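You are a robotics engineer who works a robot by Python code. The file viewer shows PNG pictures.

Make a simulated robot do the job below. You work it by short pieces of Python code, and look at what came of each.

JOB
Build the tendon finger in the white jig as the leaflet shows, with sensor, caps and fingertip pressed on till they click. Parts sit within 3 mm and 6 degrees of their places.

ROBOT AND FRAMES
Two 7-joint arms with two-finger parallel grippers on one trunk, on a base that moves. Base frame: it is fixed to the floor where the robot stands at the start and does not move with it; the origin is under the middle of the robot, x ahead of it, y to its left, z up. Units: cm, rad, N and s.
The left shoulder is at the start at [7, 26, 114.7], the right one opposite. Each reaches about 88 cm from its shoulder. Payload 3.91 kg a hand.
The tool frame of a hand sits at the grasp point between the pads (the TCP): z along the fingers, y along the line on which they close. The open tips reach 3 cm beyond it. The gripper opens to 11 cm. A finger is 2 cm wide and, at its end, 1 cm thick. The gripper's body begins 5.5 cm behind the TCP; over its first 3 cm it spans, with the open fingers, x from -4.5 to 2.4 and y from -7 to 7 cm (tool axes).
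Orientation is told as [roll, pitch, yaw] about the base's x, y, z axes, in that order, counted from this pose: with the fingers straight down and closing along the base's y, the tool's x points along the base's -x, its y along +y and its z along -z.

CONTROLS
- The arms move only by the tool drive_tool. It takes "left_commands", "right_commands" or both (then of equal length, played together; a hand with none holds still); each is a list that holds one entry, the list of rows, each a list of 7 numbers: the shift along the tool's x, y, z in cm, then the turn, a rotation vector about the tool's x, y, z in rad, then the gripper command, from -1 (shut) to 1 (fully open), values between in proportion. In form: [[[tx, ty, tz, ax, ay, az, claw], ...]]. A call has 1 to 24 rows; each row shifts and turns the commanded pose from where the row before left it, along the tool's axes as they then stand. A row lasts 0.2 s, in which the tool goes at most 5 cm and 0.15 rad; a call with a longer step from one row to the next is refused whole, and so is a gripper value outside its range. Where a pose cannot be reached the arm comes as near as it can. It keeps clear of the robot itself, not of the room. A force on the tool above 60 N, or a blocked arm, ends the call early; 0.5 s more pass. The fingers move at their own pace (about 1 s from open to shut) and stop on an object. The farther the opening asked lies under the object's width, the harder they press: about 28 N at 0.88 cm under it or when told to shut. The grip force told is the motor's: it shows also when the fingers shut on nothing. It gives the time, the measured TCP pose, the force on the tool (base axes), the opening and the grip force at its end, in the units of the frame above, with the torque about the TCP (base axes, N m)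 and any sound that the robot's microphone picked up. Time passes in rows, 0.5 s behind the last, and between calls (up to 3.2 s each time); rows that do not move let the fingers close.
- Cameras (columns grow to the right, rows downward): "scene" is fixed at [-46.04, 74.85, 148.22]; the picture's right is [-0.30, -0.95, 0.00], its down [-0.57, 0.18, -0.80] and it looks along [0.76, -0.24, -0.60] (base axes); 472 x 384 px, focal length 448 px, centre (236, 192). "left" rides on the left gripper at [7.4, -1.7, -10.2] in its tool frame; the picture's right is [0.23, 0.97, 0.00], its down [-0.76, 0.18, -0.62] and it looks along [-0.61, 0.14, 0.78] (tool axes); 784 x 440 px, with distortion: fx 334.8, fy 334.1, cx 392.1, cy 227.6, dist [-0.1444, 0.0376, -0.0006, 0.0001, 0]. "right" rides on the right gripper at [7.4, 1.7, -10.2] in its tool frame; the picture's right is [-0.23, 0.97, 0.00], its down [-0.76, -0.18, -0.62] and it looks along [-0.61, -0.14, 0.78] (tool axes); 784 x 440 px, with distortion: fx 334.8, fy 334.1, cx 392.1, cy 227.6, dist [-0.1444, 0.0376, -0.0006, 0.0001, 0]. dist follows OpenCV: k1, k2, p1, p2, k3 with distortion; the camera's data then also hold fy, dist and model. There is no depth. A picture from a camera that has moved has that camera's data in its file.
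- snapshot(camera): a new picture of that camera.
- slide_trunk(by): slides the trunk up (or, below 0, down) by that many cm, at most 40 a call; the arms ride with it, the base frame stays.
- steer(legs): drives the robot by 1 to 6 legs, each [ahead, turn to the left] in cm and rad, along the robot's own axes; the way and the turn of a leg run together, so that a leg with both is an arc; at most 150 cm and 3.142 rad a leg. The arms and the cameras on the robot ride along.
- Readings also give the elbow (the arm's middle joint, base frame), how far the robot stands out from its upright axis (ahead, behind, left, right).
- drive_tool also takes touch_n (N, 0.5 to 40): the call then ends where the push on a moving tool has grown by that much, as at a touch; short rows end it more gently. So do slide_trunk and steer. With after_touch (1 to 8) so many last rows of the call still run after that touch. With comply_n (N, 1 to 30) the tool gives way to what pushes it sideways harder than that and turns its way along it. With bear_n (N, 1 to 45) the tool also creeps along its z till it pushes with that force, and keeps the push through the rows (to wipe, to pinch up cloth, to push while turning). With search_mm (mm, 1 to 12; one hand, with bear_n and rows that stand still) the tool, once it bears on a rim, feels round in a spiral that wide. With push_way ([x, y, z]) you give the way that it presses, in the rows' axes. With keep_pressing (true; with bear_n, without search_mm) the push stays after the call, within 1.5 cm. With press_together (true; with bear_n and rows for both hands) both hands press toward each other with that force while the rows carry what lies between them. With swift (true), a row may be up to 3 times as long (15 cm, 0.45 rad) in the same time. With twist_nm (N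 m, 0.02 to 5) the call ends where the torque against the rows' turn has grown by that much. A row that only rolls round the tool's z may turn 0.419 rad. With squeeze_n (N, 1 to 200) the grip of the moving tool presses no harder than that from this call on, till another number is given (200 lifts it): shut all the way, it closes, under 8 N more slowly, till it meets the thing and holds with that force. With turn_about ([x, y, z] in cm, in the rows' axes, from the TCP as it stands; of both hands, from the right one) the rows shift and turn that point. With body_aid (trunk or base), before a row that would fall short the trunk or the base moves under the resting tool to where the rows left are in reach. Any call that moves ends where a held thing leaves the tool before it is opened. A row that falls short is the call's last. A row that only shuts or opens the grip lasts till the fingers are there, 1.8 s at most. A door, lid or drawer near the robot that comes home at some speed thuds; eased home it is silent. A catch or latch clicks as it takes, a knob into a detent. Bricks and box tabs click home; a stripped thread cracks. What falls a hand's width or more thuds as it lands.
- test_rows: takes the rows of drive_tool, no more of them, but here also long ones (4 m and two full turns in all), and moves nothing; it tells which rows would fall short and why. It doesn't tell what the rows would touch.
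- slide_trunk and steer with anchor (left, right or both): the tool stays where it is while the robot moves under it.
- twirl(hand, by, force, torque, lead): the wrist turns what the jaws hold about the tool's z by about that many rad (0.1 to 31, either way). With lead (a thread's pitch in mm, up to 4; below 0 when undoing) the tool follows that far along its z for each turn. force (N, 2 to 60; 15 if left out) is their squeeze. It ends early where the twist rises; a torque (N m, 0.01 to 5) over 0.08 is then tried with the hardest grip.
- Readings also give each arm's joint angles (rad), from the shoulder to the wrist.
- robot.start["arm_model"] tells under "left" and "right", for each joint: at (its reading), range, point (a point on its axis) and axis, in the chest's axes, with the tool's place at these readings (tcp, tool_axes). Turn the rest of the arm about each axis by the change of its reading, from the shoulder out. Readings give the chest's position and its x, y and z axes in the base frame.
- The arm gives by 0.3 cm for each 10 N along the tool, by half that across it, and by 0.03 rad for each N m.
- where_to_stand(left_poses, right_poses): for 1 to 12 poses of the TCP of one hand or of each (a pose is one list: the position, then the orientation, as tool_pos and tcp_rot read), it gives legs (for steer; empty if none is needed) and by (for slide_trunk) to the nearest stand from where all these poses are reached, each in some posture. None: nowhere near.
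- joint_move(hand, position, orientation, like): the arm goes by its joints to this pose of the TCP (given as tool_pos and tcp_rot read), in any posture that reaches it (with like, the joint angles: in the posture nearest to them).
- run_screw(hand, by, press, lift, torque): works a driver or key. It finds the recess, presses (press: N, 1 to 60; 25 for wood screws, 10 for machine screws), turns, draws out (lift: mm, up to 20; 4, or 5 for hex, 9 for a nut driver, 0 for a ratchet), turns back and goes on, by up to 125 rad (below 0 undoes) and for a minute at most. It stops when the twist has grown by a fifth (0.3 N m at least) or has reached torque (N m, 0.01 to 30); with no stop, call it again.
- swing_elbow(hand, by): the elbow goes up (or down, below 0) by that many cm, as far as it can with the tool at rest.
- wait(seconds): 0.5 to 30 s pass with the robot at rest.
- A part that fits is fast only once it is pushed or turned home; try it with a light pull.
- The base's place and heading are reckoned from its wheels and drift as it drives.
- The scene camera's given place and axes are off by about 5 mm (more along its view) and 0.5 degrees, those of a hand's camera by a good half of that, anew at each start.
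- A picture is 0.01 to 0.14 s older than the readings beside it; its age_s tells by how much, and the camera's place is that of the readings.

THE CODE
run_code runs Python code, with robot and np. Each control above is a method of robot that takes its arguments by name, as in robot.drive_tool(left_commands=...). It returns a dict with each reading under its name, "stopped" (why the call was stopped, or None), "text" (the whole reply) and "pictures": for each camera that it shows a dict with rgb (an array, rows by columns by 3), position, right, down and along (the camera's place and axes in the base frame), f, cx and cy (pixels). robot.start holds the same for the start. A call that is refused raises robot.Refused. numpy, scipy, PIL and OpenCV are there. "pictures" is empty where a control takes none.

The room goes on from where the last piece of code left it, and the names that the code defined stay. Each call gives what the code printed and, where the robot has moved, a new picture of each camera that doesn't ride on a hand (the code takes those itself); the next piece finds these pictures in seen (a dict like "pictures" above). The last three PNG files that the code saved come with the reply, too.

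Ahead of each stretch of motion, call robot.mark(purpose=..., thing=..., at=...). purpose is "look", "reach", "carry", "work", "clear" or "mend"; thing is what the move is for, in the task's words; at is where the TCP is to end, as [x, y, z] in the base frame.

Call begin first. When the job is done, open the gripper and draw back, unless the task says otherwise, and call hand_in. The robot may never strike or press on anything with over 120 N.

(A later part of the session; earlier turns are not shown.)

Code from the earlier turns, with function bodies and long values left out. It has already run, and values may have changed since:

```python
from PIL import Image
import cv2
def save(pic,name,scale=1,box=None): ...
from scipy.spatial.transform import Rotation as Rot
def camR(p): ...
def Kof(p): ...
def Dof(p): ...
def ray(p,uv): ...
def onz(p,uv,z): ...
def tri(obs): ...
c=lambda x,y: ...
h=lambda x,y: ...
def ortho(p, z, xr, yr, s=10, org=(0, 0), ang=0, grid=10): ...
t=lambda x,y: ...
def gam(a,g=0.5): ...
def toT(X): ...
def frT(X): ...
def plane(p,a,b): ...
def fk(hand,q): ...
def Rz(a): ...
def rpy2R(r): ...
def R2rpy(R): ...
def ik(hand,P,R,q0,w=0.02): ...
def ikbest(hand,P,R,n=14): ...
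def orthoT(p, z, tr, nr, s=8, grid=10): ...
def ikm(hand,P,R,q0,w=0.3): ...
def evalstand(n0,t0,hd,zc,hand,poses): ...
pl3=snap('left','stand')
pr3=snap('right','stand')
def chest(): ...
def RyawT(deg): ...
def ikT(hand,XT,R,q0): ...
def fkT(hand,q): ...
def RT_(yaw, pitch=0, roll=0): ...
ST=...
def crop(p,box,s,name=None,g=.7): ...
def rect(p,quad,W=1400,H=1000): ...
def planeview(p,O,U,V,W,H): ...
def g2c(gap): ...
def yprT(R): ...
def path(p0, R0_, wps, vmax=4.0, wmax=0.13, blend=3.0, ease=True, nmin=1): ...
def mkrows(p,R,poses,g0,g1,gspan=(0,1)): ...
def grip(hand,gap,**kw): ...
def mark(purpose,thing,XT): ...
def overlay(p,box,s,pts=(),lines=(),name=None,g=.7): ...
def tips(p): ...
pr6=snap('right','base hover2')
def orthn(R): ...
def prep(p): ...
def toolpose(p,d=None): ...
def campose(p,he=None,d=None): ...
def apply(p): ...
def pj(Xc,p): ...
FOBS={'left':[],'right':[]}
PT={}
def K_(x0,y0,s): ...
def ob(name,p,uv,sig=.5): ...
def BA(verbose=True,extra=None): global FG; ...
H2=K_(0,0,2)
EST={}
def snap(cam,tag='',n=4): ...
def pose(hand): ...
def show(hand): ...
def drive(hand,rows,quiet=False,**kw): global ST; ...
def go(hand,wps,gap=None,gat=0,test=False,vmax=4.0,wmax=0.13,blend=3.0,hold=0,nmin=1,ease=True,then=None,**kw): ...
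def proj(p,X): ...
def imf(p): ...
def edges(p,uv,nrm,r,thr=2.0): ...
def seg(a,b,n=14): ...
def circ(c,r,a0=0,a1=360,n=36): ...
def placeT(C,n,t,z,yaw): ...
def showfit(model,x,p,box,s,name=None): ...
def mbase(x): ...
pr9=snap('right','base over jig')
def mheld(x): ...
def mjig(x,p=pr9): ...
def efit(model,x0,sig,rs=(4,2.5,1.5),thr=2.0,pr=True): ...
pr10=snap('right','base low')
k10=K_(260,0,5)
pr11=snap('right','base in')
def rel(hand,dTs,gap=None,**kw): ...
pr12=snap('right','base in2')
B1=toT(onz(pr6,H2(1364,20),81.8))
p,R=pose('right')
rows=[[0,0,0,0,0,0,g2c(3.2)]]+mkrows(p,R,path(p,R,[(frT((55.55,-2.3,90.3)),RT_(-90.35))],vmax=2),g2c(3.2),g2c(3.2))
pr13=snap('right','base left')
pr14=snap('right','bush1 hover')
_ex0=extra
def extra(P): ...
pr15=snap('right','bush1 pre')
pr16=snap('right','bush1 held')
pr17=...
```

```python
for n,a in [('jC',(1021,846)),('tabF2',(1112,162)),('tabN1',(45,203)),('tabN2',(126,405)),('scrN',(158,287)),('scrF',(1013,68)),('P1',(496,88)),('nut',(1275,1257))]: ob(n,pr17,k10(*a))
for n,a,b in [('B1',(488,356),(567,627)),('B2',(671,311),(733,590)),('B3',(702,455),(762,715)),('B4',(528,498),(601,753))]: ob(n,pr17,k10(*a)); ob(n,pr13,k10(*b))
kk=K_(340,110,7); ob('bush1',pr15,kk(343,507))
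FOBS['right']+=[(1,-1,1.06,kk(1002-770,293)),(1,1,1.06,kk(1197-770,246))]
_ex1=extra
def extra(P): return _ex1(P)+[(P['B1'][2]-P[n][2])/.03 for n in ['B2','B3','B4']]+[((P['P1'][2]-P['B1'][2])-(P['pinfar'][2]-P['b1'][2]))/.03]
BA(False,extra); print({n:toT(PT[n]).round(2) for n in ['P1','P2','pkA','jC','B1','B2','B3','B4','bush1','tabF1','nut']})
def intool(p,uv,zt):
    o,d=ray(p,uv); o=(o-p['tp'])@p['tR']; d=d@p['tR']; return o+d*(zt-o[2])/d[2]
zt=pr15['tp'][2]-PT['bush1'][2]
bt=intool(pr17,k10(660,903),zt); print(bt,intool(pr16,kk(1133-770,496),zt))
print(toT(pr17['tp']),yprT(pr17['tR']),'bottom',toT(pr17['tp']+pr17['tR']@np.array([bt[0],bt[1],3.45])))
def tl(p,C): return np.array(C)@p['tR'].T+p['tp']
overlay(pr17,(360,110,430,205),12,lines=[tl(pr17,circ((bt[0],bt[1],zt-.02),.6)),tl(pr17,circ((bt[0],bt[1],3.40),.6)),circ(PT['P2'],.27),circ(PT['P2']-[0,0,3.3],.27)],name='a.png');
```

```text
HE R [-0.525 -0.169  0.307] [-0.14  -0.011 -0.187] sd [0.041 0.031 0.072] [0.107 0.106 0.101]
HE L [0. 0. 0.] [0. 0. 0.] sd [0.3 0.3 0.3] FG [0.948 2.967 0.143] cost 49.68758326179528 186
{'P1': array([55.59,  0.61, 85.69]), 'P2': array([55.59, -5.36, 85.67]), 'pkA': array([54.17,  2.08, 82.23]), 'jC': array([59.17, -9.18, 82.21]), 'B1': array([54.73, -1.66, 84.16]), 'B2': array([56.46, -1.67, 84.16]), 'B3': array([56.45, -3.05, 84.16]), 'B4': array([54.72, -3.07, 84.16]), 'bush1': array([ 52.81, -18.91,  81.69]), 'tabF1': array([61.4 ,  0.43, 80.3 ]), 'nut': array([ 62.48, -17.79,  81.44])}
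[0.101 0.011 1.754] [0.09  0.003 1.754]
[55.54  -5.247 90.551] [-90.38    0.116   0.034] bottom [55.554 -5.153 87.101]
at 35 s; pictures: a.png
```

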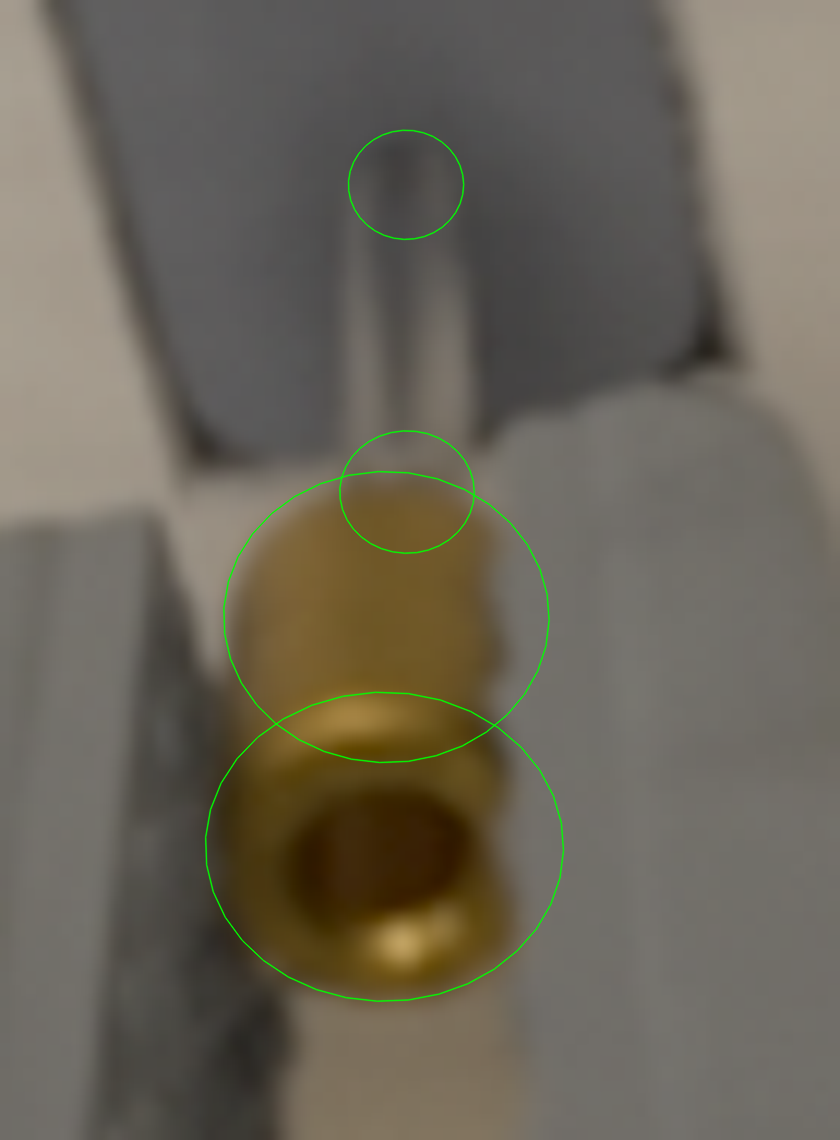

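```python
JP=[pr9,pr10,pr11,pr12,pr13,pr17]
def jigcurves(x):
    n,yaw,z,W,te,zt,Wt,t1,t2,tl_=x; P_=lambda C:placeT(C,n,0,0,yaw); C=[]
    for s in (1,-1):
        C+=[seg((s*W,tl_-.5,z),(s*W,te+.5,z),50),seg((s*Wt,t1-.2,zt),(s*Wt,t2+.2,zt),8),seg((s*(Wt-.2),t1,zt),(s*(Wt-1.3),t1,zt),6),seg((s*(Wt-.2),t2,zt),(s*(Wt-1.3),t2,zt),6)]
        C+=[seg((s*(W-.4),te,z),(s*1.8,te,z),8),seg((s*(W-.4),tl_,z),(s*1.8,tl_,z),8)]
    return [P_(c_) for c_ in C]
def handmask(p):
    if 'hm' in p: return p['hm']
    m=np.zeros(p['rgb'].shape[:2],np.uint8); g=p['gap']/2
    def hull(pts):
        cv2.fillConvexPoly(m,cv2.convexHull(proj(p,tl(p,pts)).astype(np.int32)),1)
    for s in (1,-1):
        hull([(x,s*(g+y),z) for x in (1,-1) for y in (0,1.15) for z in (3,0)])
        hull([(x,s*(g+y),z) for x in (1.15,-1.15) for y in (0,1.5) for z in (.7,-5)])
    poly=np.array([(0,440),(90,380),(140,310),(250,285),(470,255),(660,225),(784,300),(784,440)])
    if p['cam']=='left': poly=poly*[-1,1]+[784,0]
    cv2.fillPoly(m,[poly.astype(np.int32)],1); p['hm']=cv2.dilate(m,np.ones((9,9),np.uint8)); return p['hm']
def vis(p,curves):
    out=[];m=handmask(p)
    for C in curves:
        Xc=(C-p['position'])@camR(p); uv=proj(p,C); ok=(Xc[:,2]>1)&(uv[:,0]>4)&(uv[:,0]<779)&(uv[:,1]>4)&(uv[:,1]<435)
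        ok[ok]&=m[uv[ok,1].astype(int),uv[ok,0].astype(int)]==0; out.append(ok if ok.sum()>=3 else None)
    return out
XJ=np.array([55.59,-.35,82.21,3.64,-9.25,80.3,5.78,.45,-1.91,7.6])
VM={p['i']:vis(p,jigcurves(XJ)) for p in JP}
def mj(x): 
    Cs=jigcurves(x); return [(p,C[ok]) for p in JP for C,ok in zip(Cs,VM[p['i']]) if ok is not None]
XJ=efit(mj,XJ,[.2,1,.2,.2,.3,.2,.2,.2,.2,.01],rs=(3,1.5))
def reg(p,curves=None,sig=(.08,.08,.06,.002,.002,.003),rs=(5,2.5,1.5)):
    curves=jigcurves(XJ) if curves is None else curves
    p['d']=np.zeros(6); apply(p); Cs=[C[ok] for C,ok in zip(curves,vis(p,curves)) if ok is not None]; c0=p['tp0']
    def m(d):
        R=Rot.from_rotvec(d[3:]).as_matrix(); return [(p,(C-c0-d[:3])@R+c0) for C in Cs]
    p['d']=efit(m,np.zeros(6),sig,rs=rs); apply(p); print('reg',p['tag'],toT(p['tp']),yprT(p['tR']))
rel('right',[(.04,-.2,-.5),(0,-.02,-.6)])
pr18=snap('right','bush1 low'); reg(pr18); print('bottom',toT(tl(pr18,[bt[0],bt[1],3.45])))
overlay(pr18,(360,110,430,205),12,lines=[tl(pr18,circ((bt[0],bt[1],3.40),.6)),circ(PT['P2'],.27),circ(PT['P2']-[0,0,3.3],.27)],name='a.png');
```

```text
fit [55.604 -0.35  82.274  3.623 -9.185 80.298  5.799  0.47  -1.909  7.6  ] n 591/595 med 0.12 px
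t=36.0 right T [55.55 -5.54 89.34] ypr [-90.4   0.2   0. ] F [ 0.5 -0.8  0. ] M [-0.04 -0.   -0.01] gap 1.06 gf 28.3 | q [ 0.15  0.04 -0.84  1.75  0.52 -1.86  1.9 ] elb [ 33. -25. 104.] zc 140.78 stop: None []
fit [-0.03  -0.013  0.048  0.     0.     0.001] n 88/88 med 0.09 px
reg bush1 low [55.516 -5.534 89.392] [-90.336   0.141   0.043]
bottom [55.53  -5.442 85.942]
at 36 s; pictures: scene, a.png
```

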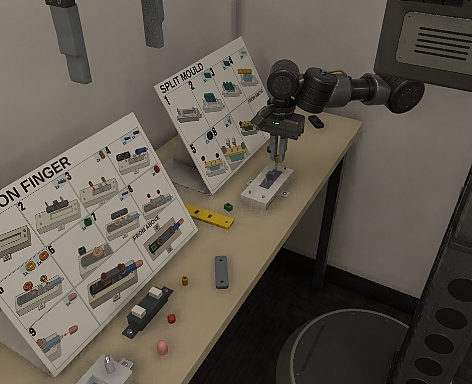

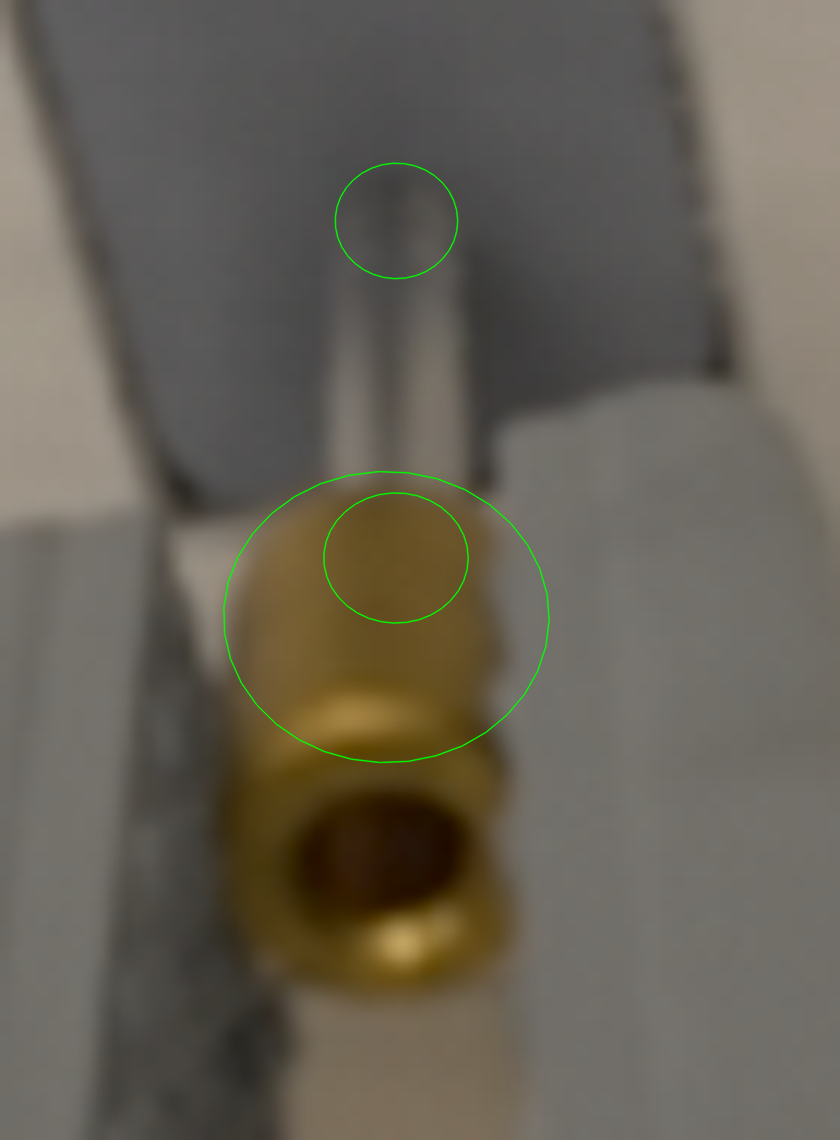

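```python
rel('right',[(.05,.05,-.15),(0,0,-.2),(0,0,-.2),(0,0,-.3)]+[(0,0,-.45)]*5+[(0,0,-.2)]*5,touch_n=6)
pr19=snap('right','bush1 in'); reg(pr19); crop(pr19,(260,0,540,280),5,'a.png',g=.8);
```

```text
t=39.2 right T [55.62 -5.37 85.93] ypr [-90.4   0.2   0.1] F [ 0.8 -0.1  0. ] M [ 0.03 -0.01  0.03] gap 1.06 gf 28.1 | q [ 0.11  0.01 -0.79  1.64  0.53 -1.74  1.85] elb [ 32. -24. 103.] zc 140.78 stop: stopped in row 13 (right hand): the force on the tool changed by as much as was asked; the commanded pose now lies on the row's line, as far along as the tool got ["stopped in row 13 (right hand): the force on the tool changed by as much as was asked; the commanded pose now lies on the row's line, as far along as the tool got"]
fit [ 0.042 -0.013 -0.026 -0.    -0.    -0.   ] n 89/89 med 0.09 px
reg bush1 in [55.642 -5.406 85.907] [-90.357   0.166   0.075]
at 39 s; pictures: scene, a.png
```

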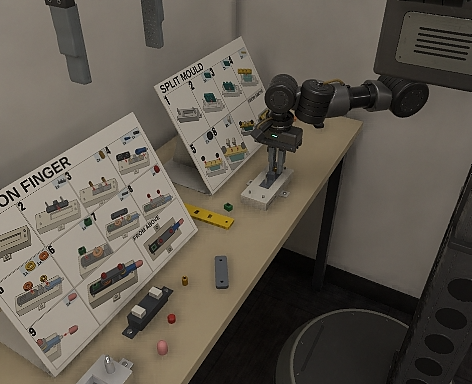

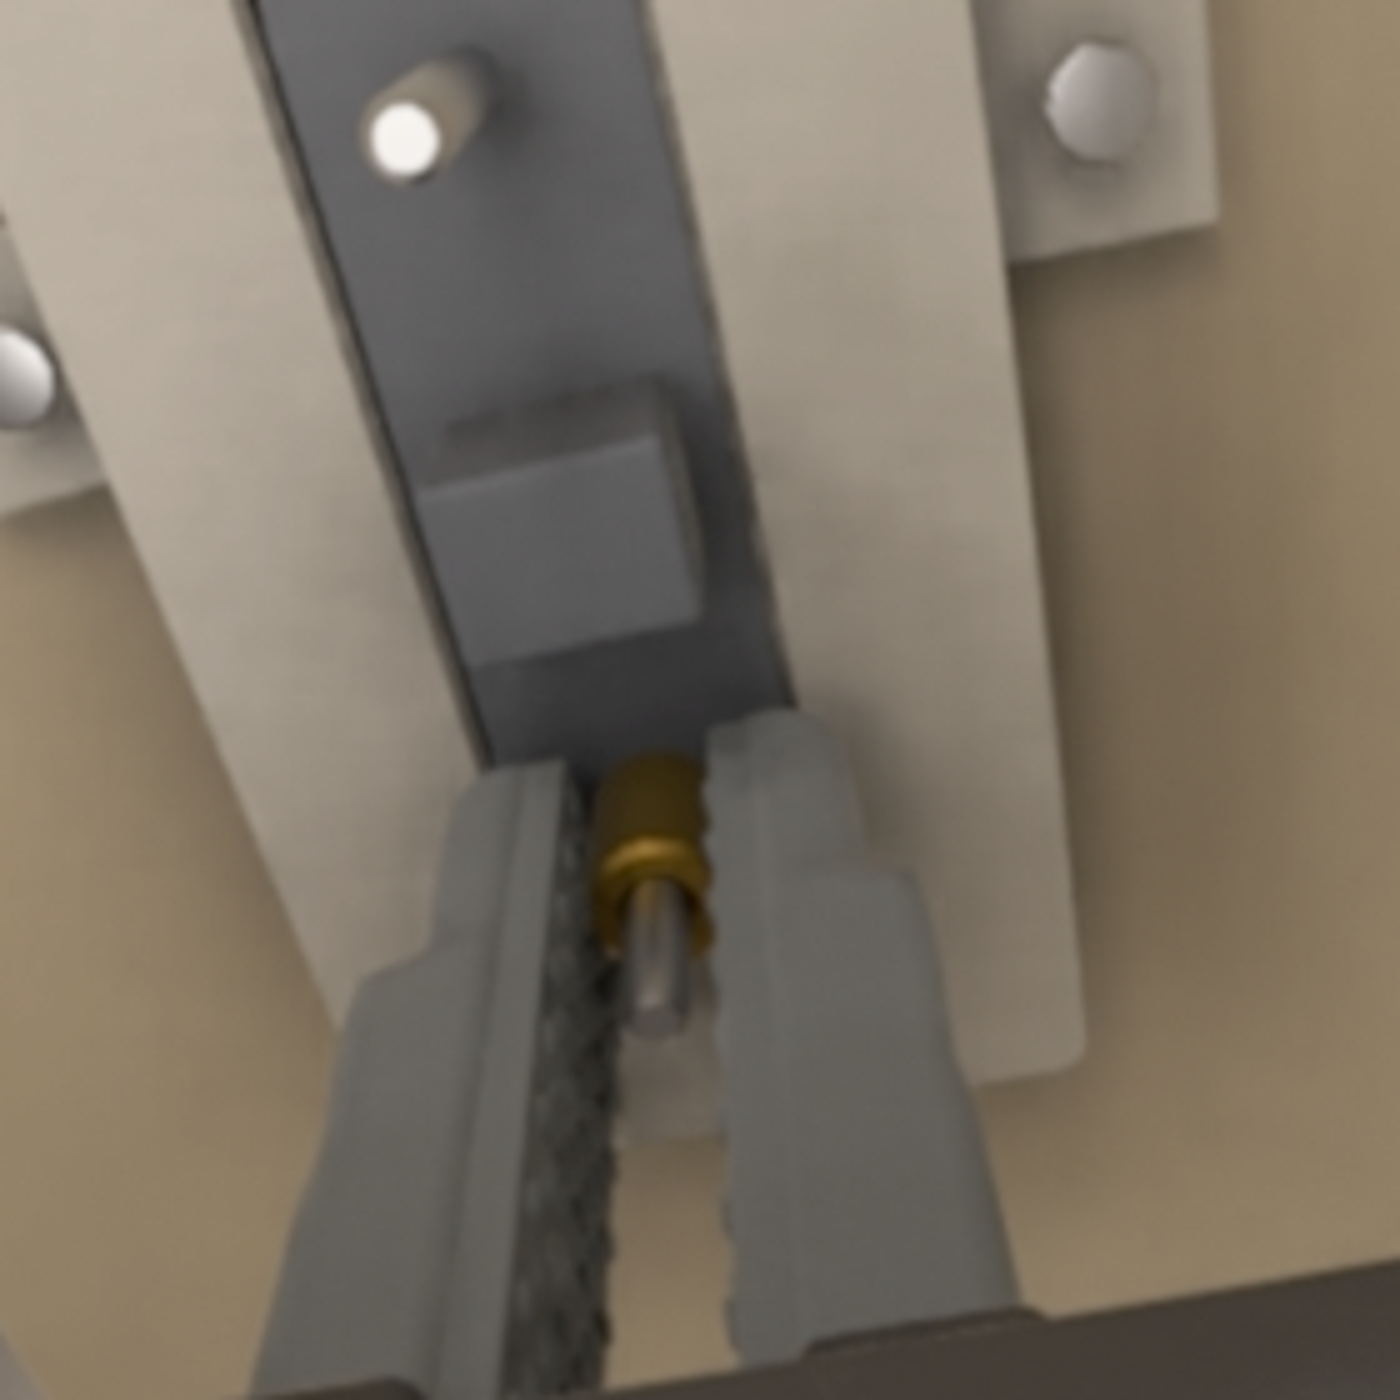

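```python
def release(hand,gap0,wps,gap1=None,gat=.4,**kw):
    p,R=pose(hand); W=[];Rl=R
    for X,Rw in wps:
        Rl=Rl if Rw is None else Rw; W.append((frT(X),Rl))
    g0=g2c(gap0); g1=g0 if gap1 is None else g2c(gap1)
    return drive(hand,[[0,0,0,0,0,0,g0]]+mkrows(p,R,path(p,R,W,**kw),g0,g1,(gat,1)))
mark('clear','first brass bushing',(57.5,-40.5,88))
release('right',2.4,[((55.62,-5.37,91.2),None),((57.5,-40.5,88),RT_(-47))],gap1=4.6,vmax=3.5,blend=2.0)
pr20=snap('right','black hover'); save(gam(pr20['rgb'],.7),'a.png',2)
print('bush2',toT(onz(pl3,H2(629,77),81.7)),'cap',toT(onz(pl3,H2(733,65),81.2)),'tip',toT(onz(pl3,H2(808,54),82)))
qn=np.array(ST['left_joint angles'])
for X,R in [((52,37,95),RT_(-90)),]:
    qt,e=ikT('left',X,R,[0.1,0.1,0,1.8,0.3,-1.9,-1.5]); print(qt,e)
    for s in np.linspace(0,1,11):
        p,R_,pts=fkT('left',qn+(qt-qn)*s); print(p.round(0),R_[:,2].round(2),pts[3].round(0),pts[4].round(0))
```

```text
t=42.7 right T [ 57.76 -40.41  87.88] ypr [-46.6  -0.4   0.1] F [-0.1 -0.4  0.2] M [-0.04  0.01 -0.05] gap 4.58 gf 0.0 | q [ 0.02  0.09  0.26  1.74  0.38 -1.81  0.18] elb [ 29. -30. 103.] zc 140.78 stop: None []
bush2 [55.97  37.031 81.7  ] cap [53.274 45.529 81.2  ] tip [50.926 51.475 82.   ]
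[-0.098 -0.04   0.391  2.13   0.002 -1.997 -1.965] 0.6712643383861817
[ 52.  50. 134.] [-0. -0. -1.] [ 29.  56. 163.] [ 49.  47. 160.]
[ 58.  49. 130.] [ 0.27 -0.11 -0.96] [ 29.  61. 156.] [ 50.  50. 155.]
[ 64.  48. 128.] [ 0.53 -0.19 -0.83] [ 29.  63. 148.] [ 49.  53. 150.]
[ 68.  47. 127.] [ 0.74 -0.2  -0.64] [ 28.  64. 140.] [ 49.  54. 144.]
[ 71.  48. 126.] [ 0.89 -0.1  -0.45] [ 28.  63. 131.] [ 49.  54. 138.]
[ 72.  51. 124.] [ 0.94  0.09 -0.34] [ 28.  60. 124.] [ 48.  54. 132.]
[ 71.  53. 120.] [ 0.88  0.31 -0.35] [ 27.  55. 117.] [ 48.  52. 126.]
[ 68.  54. 114.] [ 0.74  0.46 -0.49] [ 26.  49. 111.] [ 47.  49. 121.]
[ 63.  52. 106.] [ 0.52  0.48 -0.7 ] [ 26.  42. 106.] [ 47.  45. 116.]
[58. 46. 99.] [ 0.27  0.32 -0.91] [ 25.  34. 104.] [ 46.  40. 113.]
[52. 37. 95.] [ 0.03  0.01 -1.  ] [ 25.  26. 103.] [ 45.  34. 110.]
at 43 s; pictures: scene, a.png
```

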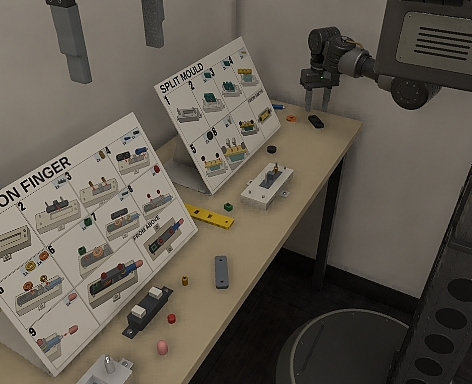

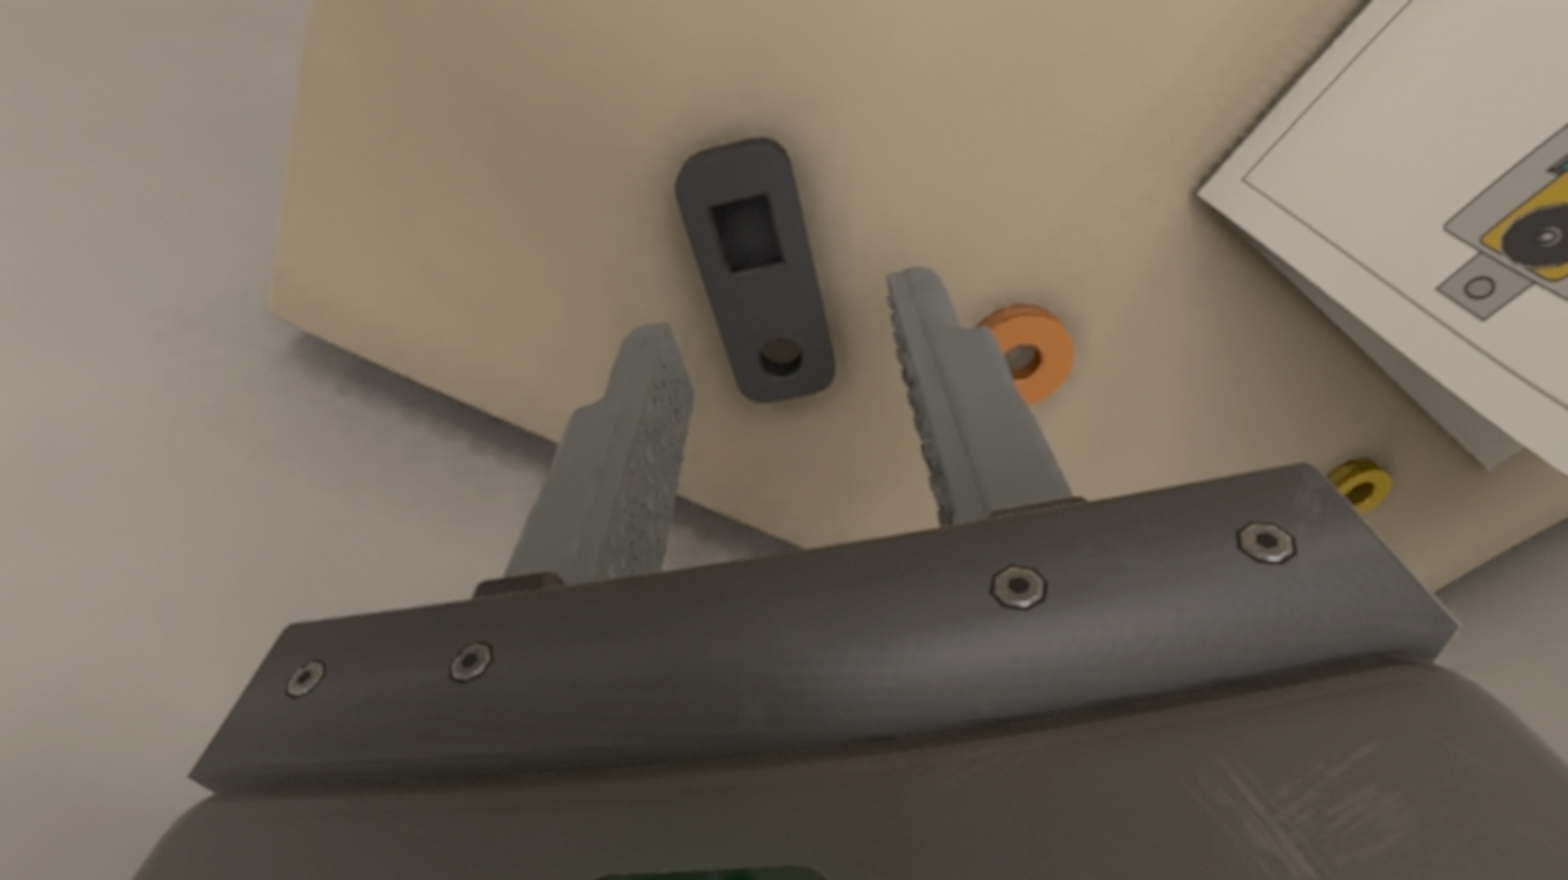

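```python
X=(54,40,94); R=RT_(-55,8)
qt,e=ikT('left',X,R,[0.1,0.1,0,1.8,0.3,-1.9,-1.5]); print(qt,e)
mark('reach','second brass bushing',(56.3,36.8,83.5))
ST=robot.joint_move(hand='left',position=list(frT(X)),orientation=list(R2rpy(R)),like=list(qt)); EST.pop('left',None); show('left')
pl4=snap('left','bush2 hi'); save(gam(pl4['rgb'],.8),'a.png',2)
```

```text
[ 0.009 -0.058  0.538  2.021  0.206 -1.997 -1.686] 0.0015485047443614679
t=48.5 left T [54.07 40.01 94.06] ypr [-55.1   8.1   0.1] F [-0.6  0.1 -0.5] M [-0.03 -0.04 -0.03] gap 11.02 gf 0.0 | q [ 0.01 -0.07  0.55  2.02  0.18 -2.   -1.68] elb [ 29.  25. 103.] zc 140.83 stop: None []
at 49 s; pictures: scene, a.png
```

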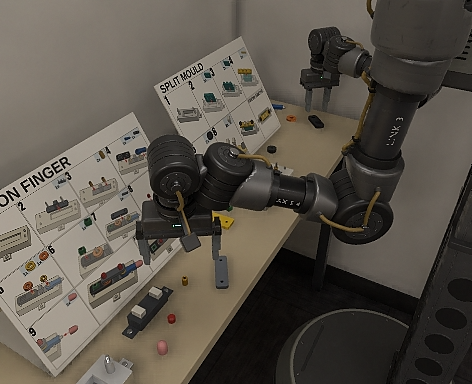

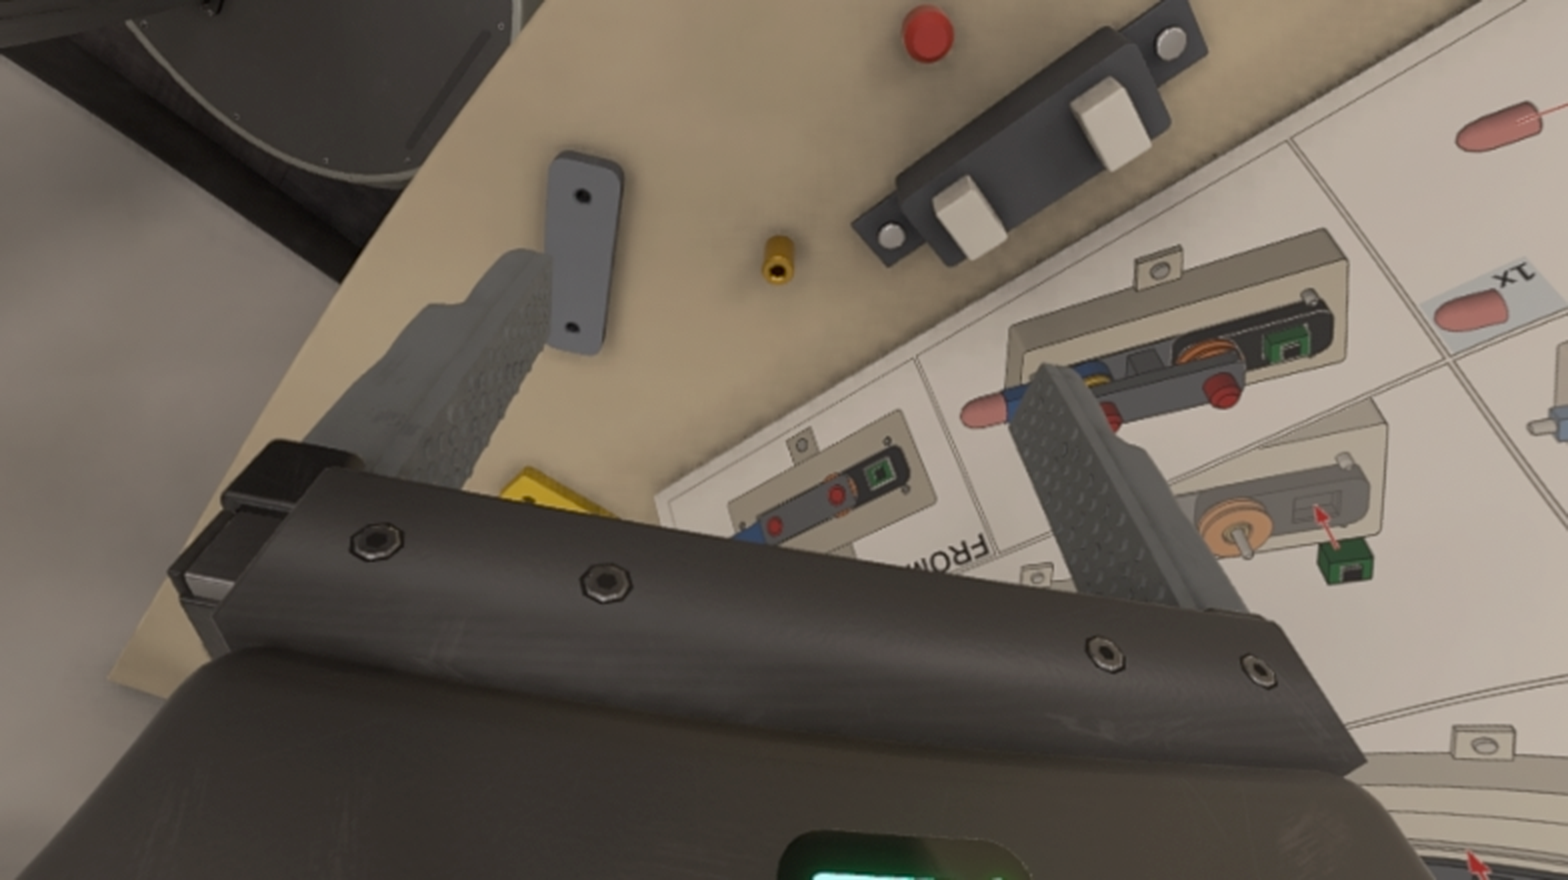

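```python
B2=toT(onz(pl4,H2(778,271),81.7)); print(B2)
go('left',[((B2[0],B2[1],87),RT_(-90.35))],gap=2.6,vmax=3)
pl5=snap('left','bush2 hover'); save(gam(pl5['rgb'],.8),'a.png',2)
save(np.vstack([crop(pl4,(230,100,560,230),4),crop(pl5,(230,100,560,230),4)]),'b.png')
im=Image.fromarray(gam(pl4['rgb'],.8)).crop((470,30,784,310)).rotate(180); im.resize((im.width*5,im.height*5),Image.BICUBIC).save('c.png')
```

```text
[56.51  36.863 81.7  ]
t=50.1 left T [56.49 36.92 86.74] ypr [-90.2  -0.1  -0.5] F [0.3 0.9 0.5] M [ 0.   -0.03 -0.01] gap 2.55 gf 0.1 | q [-0.02 -0.01  0.35  1.79 -0.04 -1.78 -1.88] elb [ 28.  26. 103.] zc 140.83 stop: None []
at 50 s; pictures: scene, a.png, b.png, c.png
```

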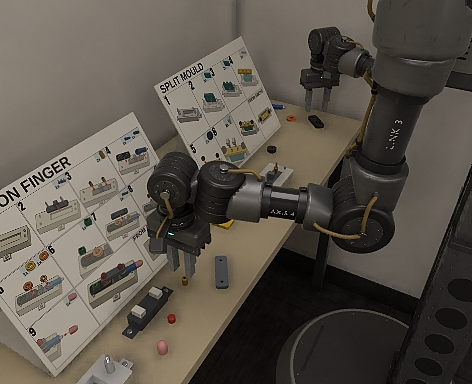

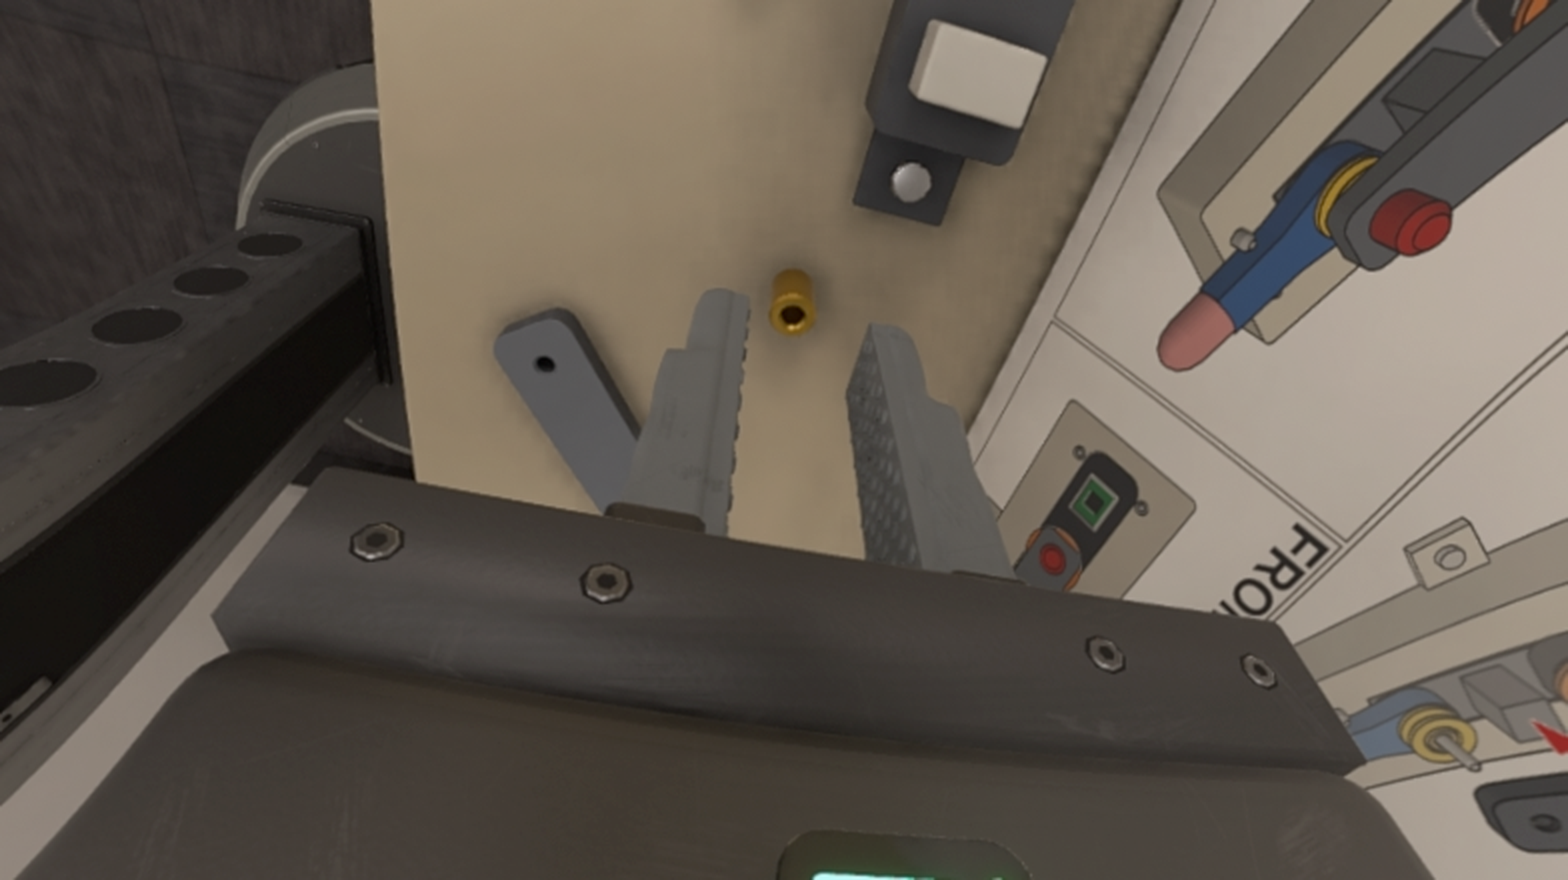

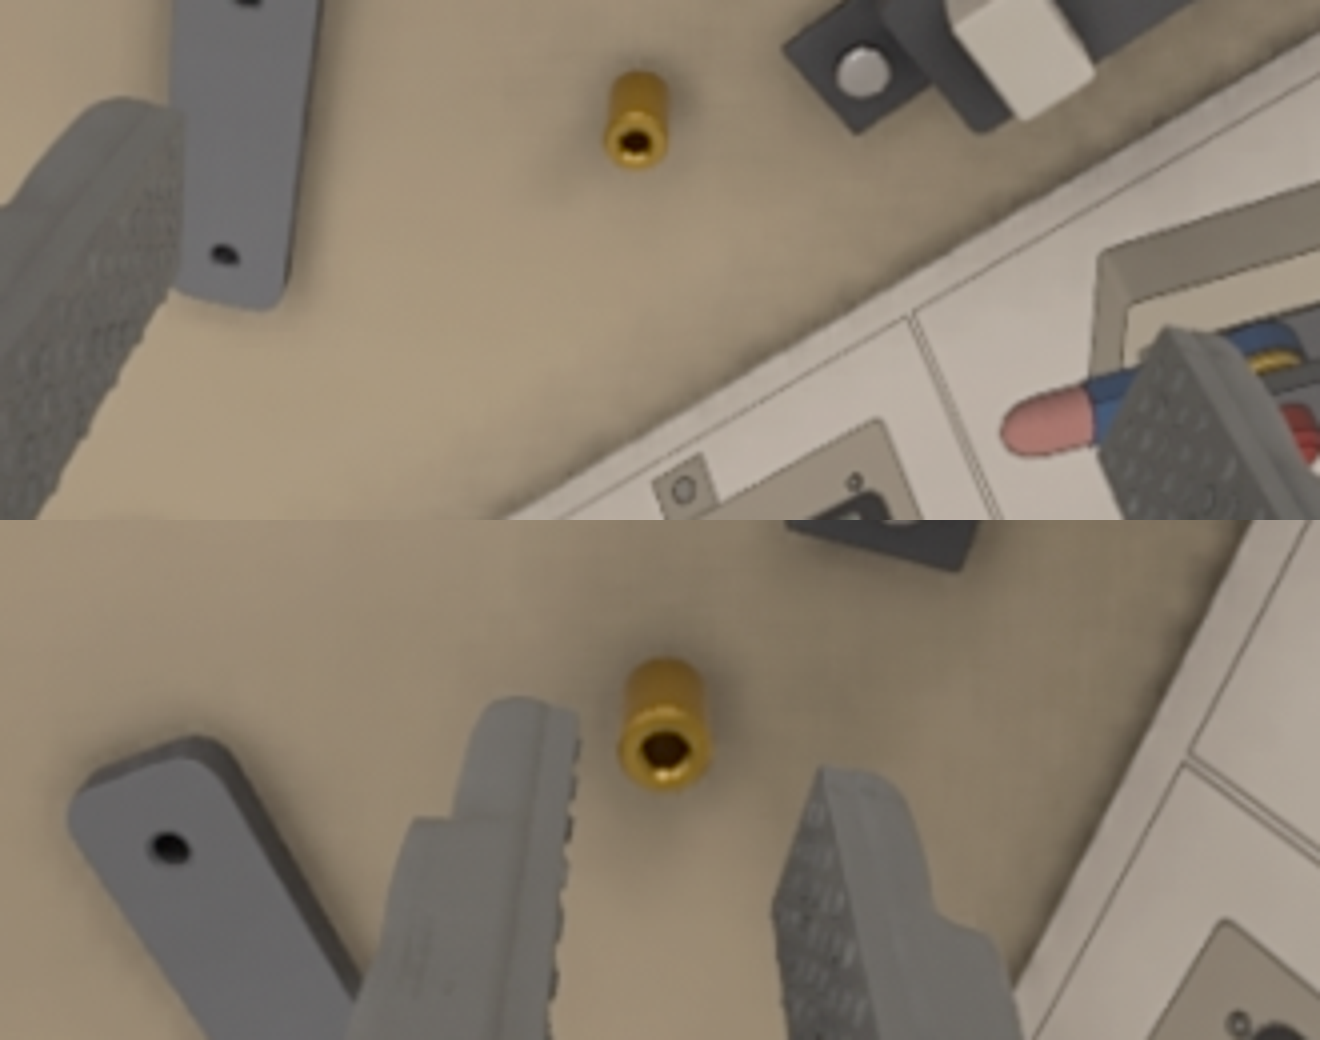

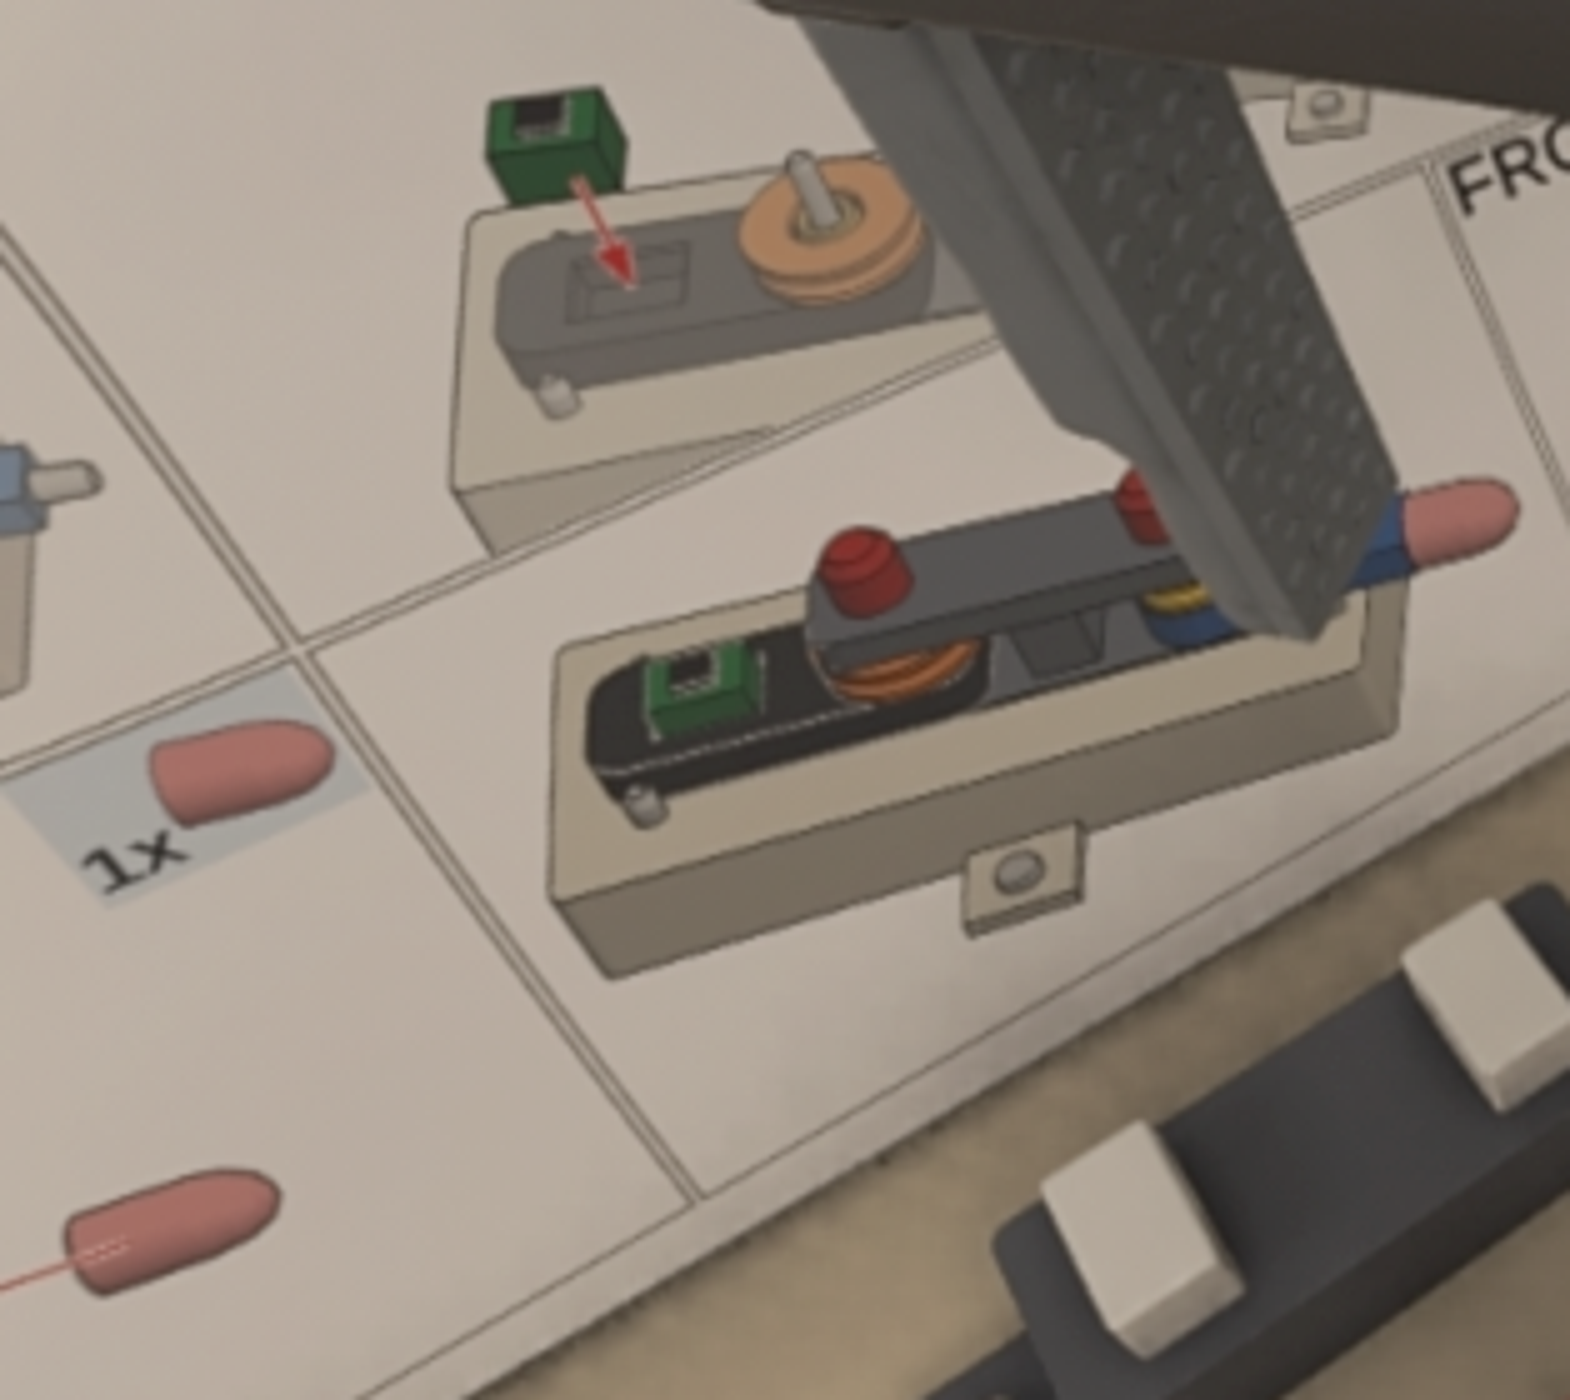

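```python
ka=K_(230,100,4); kb=lambda x,y:ka(x,y-520)
FOBS['left']=[(1,-1,2.55,kb(579,713)),(1,1,2.55,kb(820,767)),(-1,1,2.55,kb(770,908)),(1,-1,11.02,ka(184,110)),(1,1,11.02,ka(1166,326)),(-1,1,11.02,ka(1097,455))]
for n,a,b in [('bush2',ka(635,142),kb(665,749)),('rt1',ka(781,47),kb(786,529)),('rt2',ka(857,135),kb(961,573)),('rs',ka(863,72),H2(911,182)),('l1a',ka(911,314),kb(1188,758)),('l1b',ka(855,481),kb(1239,1024)),('th1',H2(583,196),kb(170,848)),
              ('l1c',H2(837,495),H2(1052,560)),('l1d',H2(905.5,490),H2(1141,508)),('l1e',H2(1037,577),H2(1450,558)),('l1f',H2(879,473),H2(1094,502))]:
    ob(n,pl4,a); ob(n,pl5,b)
ob('bush2',pl3,H2(629,77.5));ob('rs',pl3,H2(669,110));ob('rs2',pl3,H2(787,138));ob('rs2',pl4,H2(1170,43));ob('th2',pl3,H2(534,16));ob('th2',pl4,ka(224,255));ob('l1a',pl3,H2(633,159),.8)
ob('l1R',pl3,H2(467,117),.8);ob('l1R',pl4,H2(654,497),.8);ob('l1R',pr3,H2(961,71),.8)
ob('yh',pr3,H2(899,36));ob('yh',pl3,H2(405,55));ob('yh2',pr3,H2(922,163));ob('yh2',pl3,H2(417,192))
for n,a in [('s1',(709,206)),('s2',(768,194)),('s3',(784,262)),('s4',(730,273)),('l2f1',(1243,179)),('l2R',(1197,194))]: ob(n,pr20,H2(*a),.7)
_ex2=extra
def extra(P): return _ex2(P)+[(P['bush2'][2]-P['bush1'][2])/.05]
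BA(True,extra)
```

```text
HE R [-0.513 -0.165  0.296] [-0.153 -0.025 -0.126] sd [0.038 0.029 0.069] [0.102 0.098 0.088]
HE L [-0.213 -0.195 -0.058] [ 0.104 -0.052 -0.261] sd [0.051 0.046 0.082] FG [0.954 2.966 0.15 ] cost 63.159436664895715 235
4 stand 8 rms 0.34 d [0.01 0.01 0.  ] [ 0.04 -0.03 -0.  ] []
5 stand 13 rms 0.51 d [-0.01  0.01  0.01] [ 0.    0.   -0.04] [('tcorner', array([-0.1, -1.4]))]
6 base hi 12 rms 0.27 d [ 0.03  0.01 -0.04] [-0.04  0.    0.01] []
8 base hover 14 rms 0.29 d [-0.04  0.01  0.03] [0.06 0.06 0.09] []
9 base hover2 9 rms 0.29 d [-0.02 -0.03 -0.05] [-0.03  0.   -0.04] []
10 base pre 6 rms 0.50 d [-0.03  0.03  0.02] [ 0.01 -0.01  0.  ] []
12 base over jig 9 rms 0.32 d [-0.02 -0.04 -0.  ] [-0.    0.06 -0.01] []
13 base low 9 rms 0.17 d [ 0.05  0.02 -0.01] [0.01 0.   0.02] []
14 base in 9 rms 0.24 d [-0.01  0.03 -0.08] [-0.02 -0.03 -0.01] []
15 base in2 11 rms 0.26 d [ 0.04  0.06 -0.  ] [-0.04 -0.05  0.03] []
16 base left 14 rms 0.30 d [ 0.01 -0.05  0.04] [-0.02  0.01 -0.02] []
17 bush1 hover 3 rms 0.12 d [ 0.02 -0.03 -0.01] [-0.02 -0.01 -0.02] []
18 bush1 pre 1 rms 0.07 d [-0.02 -0.01 -0.  ] [-0.  0.  0.] []
20 bush1 over 12 rms 0.24 d [-0.02 -0.01  0.05] [ 0.04  0.01 -0.01] []
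23 black hover 6 rms 0.35 d [0.03 0.01 0.02] [ 0.02 -0.02 -0.  ] []
24 bush2 hi 14 rms 0.18 d [-0.02 -0.01 -0.08] [-0.03  0.07 -0.01] []
25 bush2 hover 11 rms 0.13 d [ 0.01 -0.    0.08] [ 0.02 -0.03  0.  ] []
{('right', -1, -1, 3.57): array([0.2, 1.6])}
b1 [ 50.74 -32.9   82.33] [0.05 0.04 0.1 ]
b2 [ 51.34 -31.28  82.35] [0.04 0.03 0.1 ]
b3 [ 52.62 -31.81  82.32] [0.05 0.03 0.1 ]
b4 [ 51.99 -33.39  82.34] [0.05 0.03 0.1 ]
pinfar [ 54.44 -33.48  83.85] [0.06 0.03 0.1 ]
nut [ 62.47 -17.79  81.46] [0.03 0.03 0.08]
tcorner [ 44.46 -49.74  80.26] [0.39 0.43 0.54]
l2R [ 66.2  -32.96  80.51] [0.08 0.06 0.13]
l2f1 [ 66.52 -32.05  81.14] [0.06 0.04 0.1 ]
l2f2 [ 66.62 -22.03  81.15] [0.05 0.04 0.09]
l2f3 [ 66.7  -11.93  81.14] [0.05 0.09 0.1 ]
s1 [ 55.32 -39.97  81.05] [0.07 0.05 0.11]
s2 [ 56.42 -38.94  81.05] [0.07 0.04 0.11]
s3 [ 57.66 -40.27  81.05] [0.08 0.05 0.11]
s4 [ 56.57 -41.31  81.05] [0.08 0.05 0.11]
orange [ 65.31 -39.36  80.85] [0.24 0.07 0.27]
bluehole [ 75.87 -43.72  80.93] [0.38 0.11 0.31]
pinnear [ 48.9  -31.23  83.85] [0.04 0.04 0.1 ]
pkA [54.18  2.09 82.25] [0.03 0.04 0.14]
pkB [57.08  2.09 82.25] [0.03 0.03 0.14]
jC [59.17 -9.16 82.23] [0.08 0.07 0.13]
tabF1 [61.41  0.44 80.31] [0.05 0.03 0.13]
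tabF2 [61.39 -1.93 80.32] [0.06 0.03 0.13]
tabN1 [49.83  0.48 80.31] [0.04 0.06 0.13]
tabN2 [49.82 -1.87 80.32] [0.03 0.07 0.13]
scrN [50.79 -0.66 80.55] [0.03 0.07 0.14]
scrF [60.44 -0.74 80.56] [0.05 0.03 0.14]
P1 [55.6   0.62 85.7 ] [0.03 0.04 0.08]
P2 [55.59 -5.35 85.68] [0.04 0.05 0.08]
bush1 [ 52.8 -18.9  81.7] [0.03 0.03 0.08]
B1 [54.73 -1.65 84.18] [0.03 0.05 0.1 ]
B2 [56.46 -1.66 84.17] [0.04 0.04 0.1 ]
B3 [56.46 -3.04 84.18] [0.04 0.04 0.1 ]
B4 [54.72 -3.06 84.18] [0.03 0.05 0.1 ]
bush2 [56.36 36.61 81.69] [0.06 0.05 0.09]
rt1 [57.36 39.2  79.87] [0.1  0.05 0.24]
rt2 [59.72 39.23 80.02] [0.13 0.05 0.27]
rs [58.5  40.23 80.43] [0.1  0.05 0.23]
l1a [63.36 37.87 80.95] [0.21 0.06 0.31]
l1b [64.55 35.38 83.36] [0.33 0.06 0.34]
th1 [49.84 32.96 80.59] [0.08 0.1  0.18]
l1c [64.96 32.33 84.41] [0.32 0.05 0.27]
l1d [65.75 35.26 85.17] [0.39 0.07 0.34]
l1e [68.13 38.9  89.83] [0.49 0.22 0.3 ]
l1f [65.39 34.29 83.96] [0.35 0.06 0.33]
rs2 [58.58 51.05 80.38] [0.1  0.17 0.37]
th2 [53.06 27.86 80.63] [0.16 0.11 0.26]
l1R [62.53 21.96 80.52] [0.14 0.09 0.19]
yh [58.17 16.46 80.6 ] [0.1  0.08 0.27]
yh2 [70.48 17.01 80.83] [0.13 0.1  0.3 ]
at 50 s; pictures: none, as the robot has not moved
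```

```python
go('left',[((56.36,36.63,85.3),RT_(-90.35)),((56.36,36.63,83.5),None)],vmax=1.2,blend=1)
pl6=snap('left','bush2 pre')
grip('left',0)
pl7=snap('left','bush2 held')
save(np.hstack([crop(pl6,(340,110,450,210),7),crop(pl7,(340,110,450,210),7)]),'a.png')
if 0.9<ST['left_finger_gap']<1.3:
    mark('carry','second brass bushing',(55.6,0.62,86))
    go('left',[((56.3,36.3,88),None),((55.8,14,90.6),None),((55.6,0.62,90.5),RT_(-90.35))],vmax=3.5)
    pl8=snap('left','bush2 over'); crop(pl8,(250,0,530,280),5,'b.png',g=.8)
```

```text
t=51.3 left T [56.37 36.61 83.57] ypr [-90.2   0.1   0.1] F [0.2 0.5 0.7] M [-0.01 -0.01  0.01] gap 2.55 gf 0.0 | q [-0.04 -0.02  0.35  1.7  -0.04 -1.66 -1.88] elb [ 27.  26. 103.] zc 140.83 stop: None []
t=52.1 left T [56.39 36.63 83.55] ypr [-90.2   0.1   0.1] F [-0.7 -0.3 -0.1] M [-0.01 -0.04 -0.01] gap 1.07 gf 28.3 | q [-0.04 -0.02  0.35  1.7  -0.04 -1.66 -1.88] elb [ 27.  26. 103.] zc 140.83 stop: None []
t=55.2 left T [55.29  0.35 90.59] ypr [-90.6  -0.2   0.1] F [ 0.8 -0.1  0.5] M [-0.02  0.02  0.01] gap 1.07 gf 28.2 | q [ 0.11 -0.11 -0.66  1.7  -0.09 -1.86 -0.82] elb [ 32.  20. 104.] zc 140.71 stop: None []
at 55 s; pictures: scene, a.png, b.png
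```

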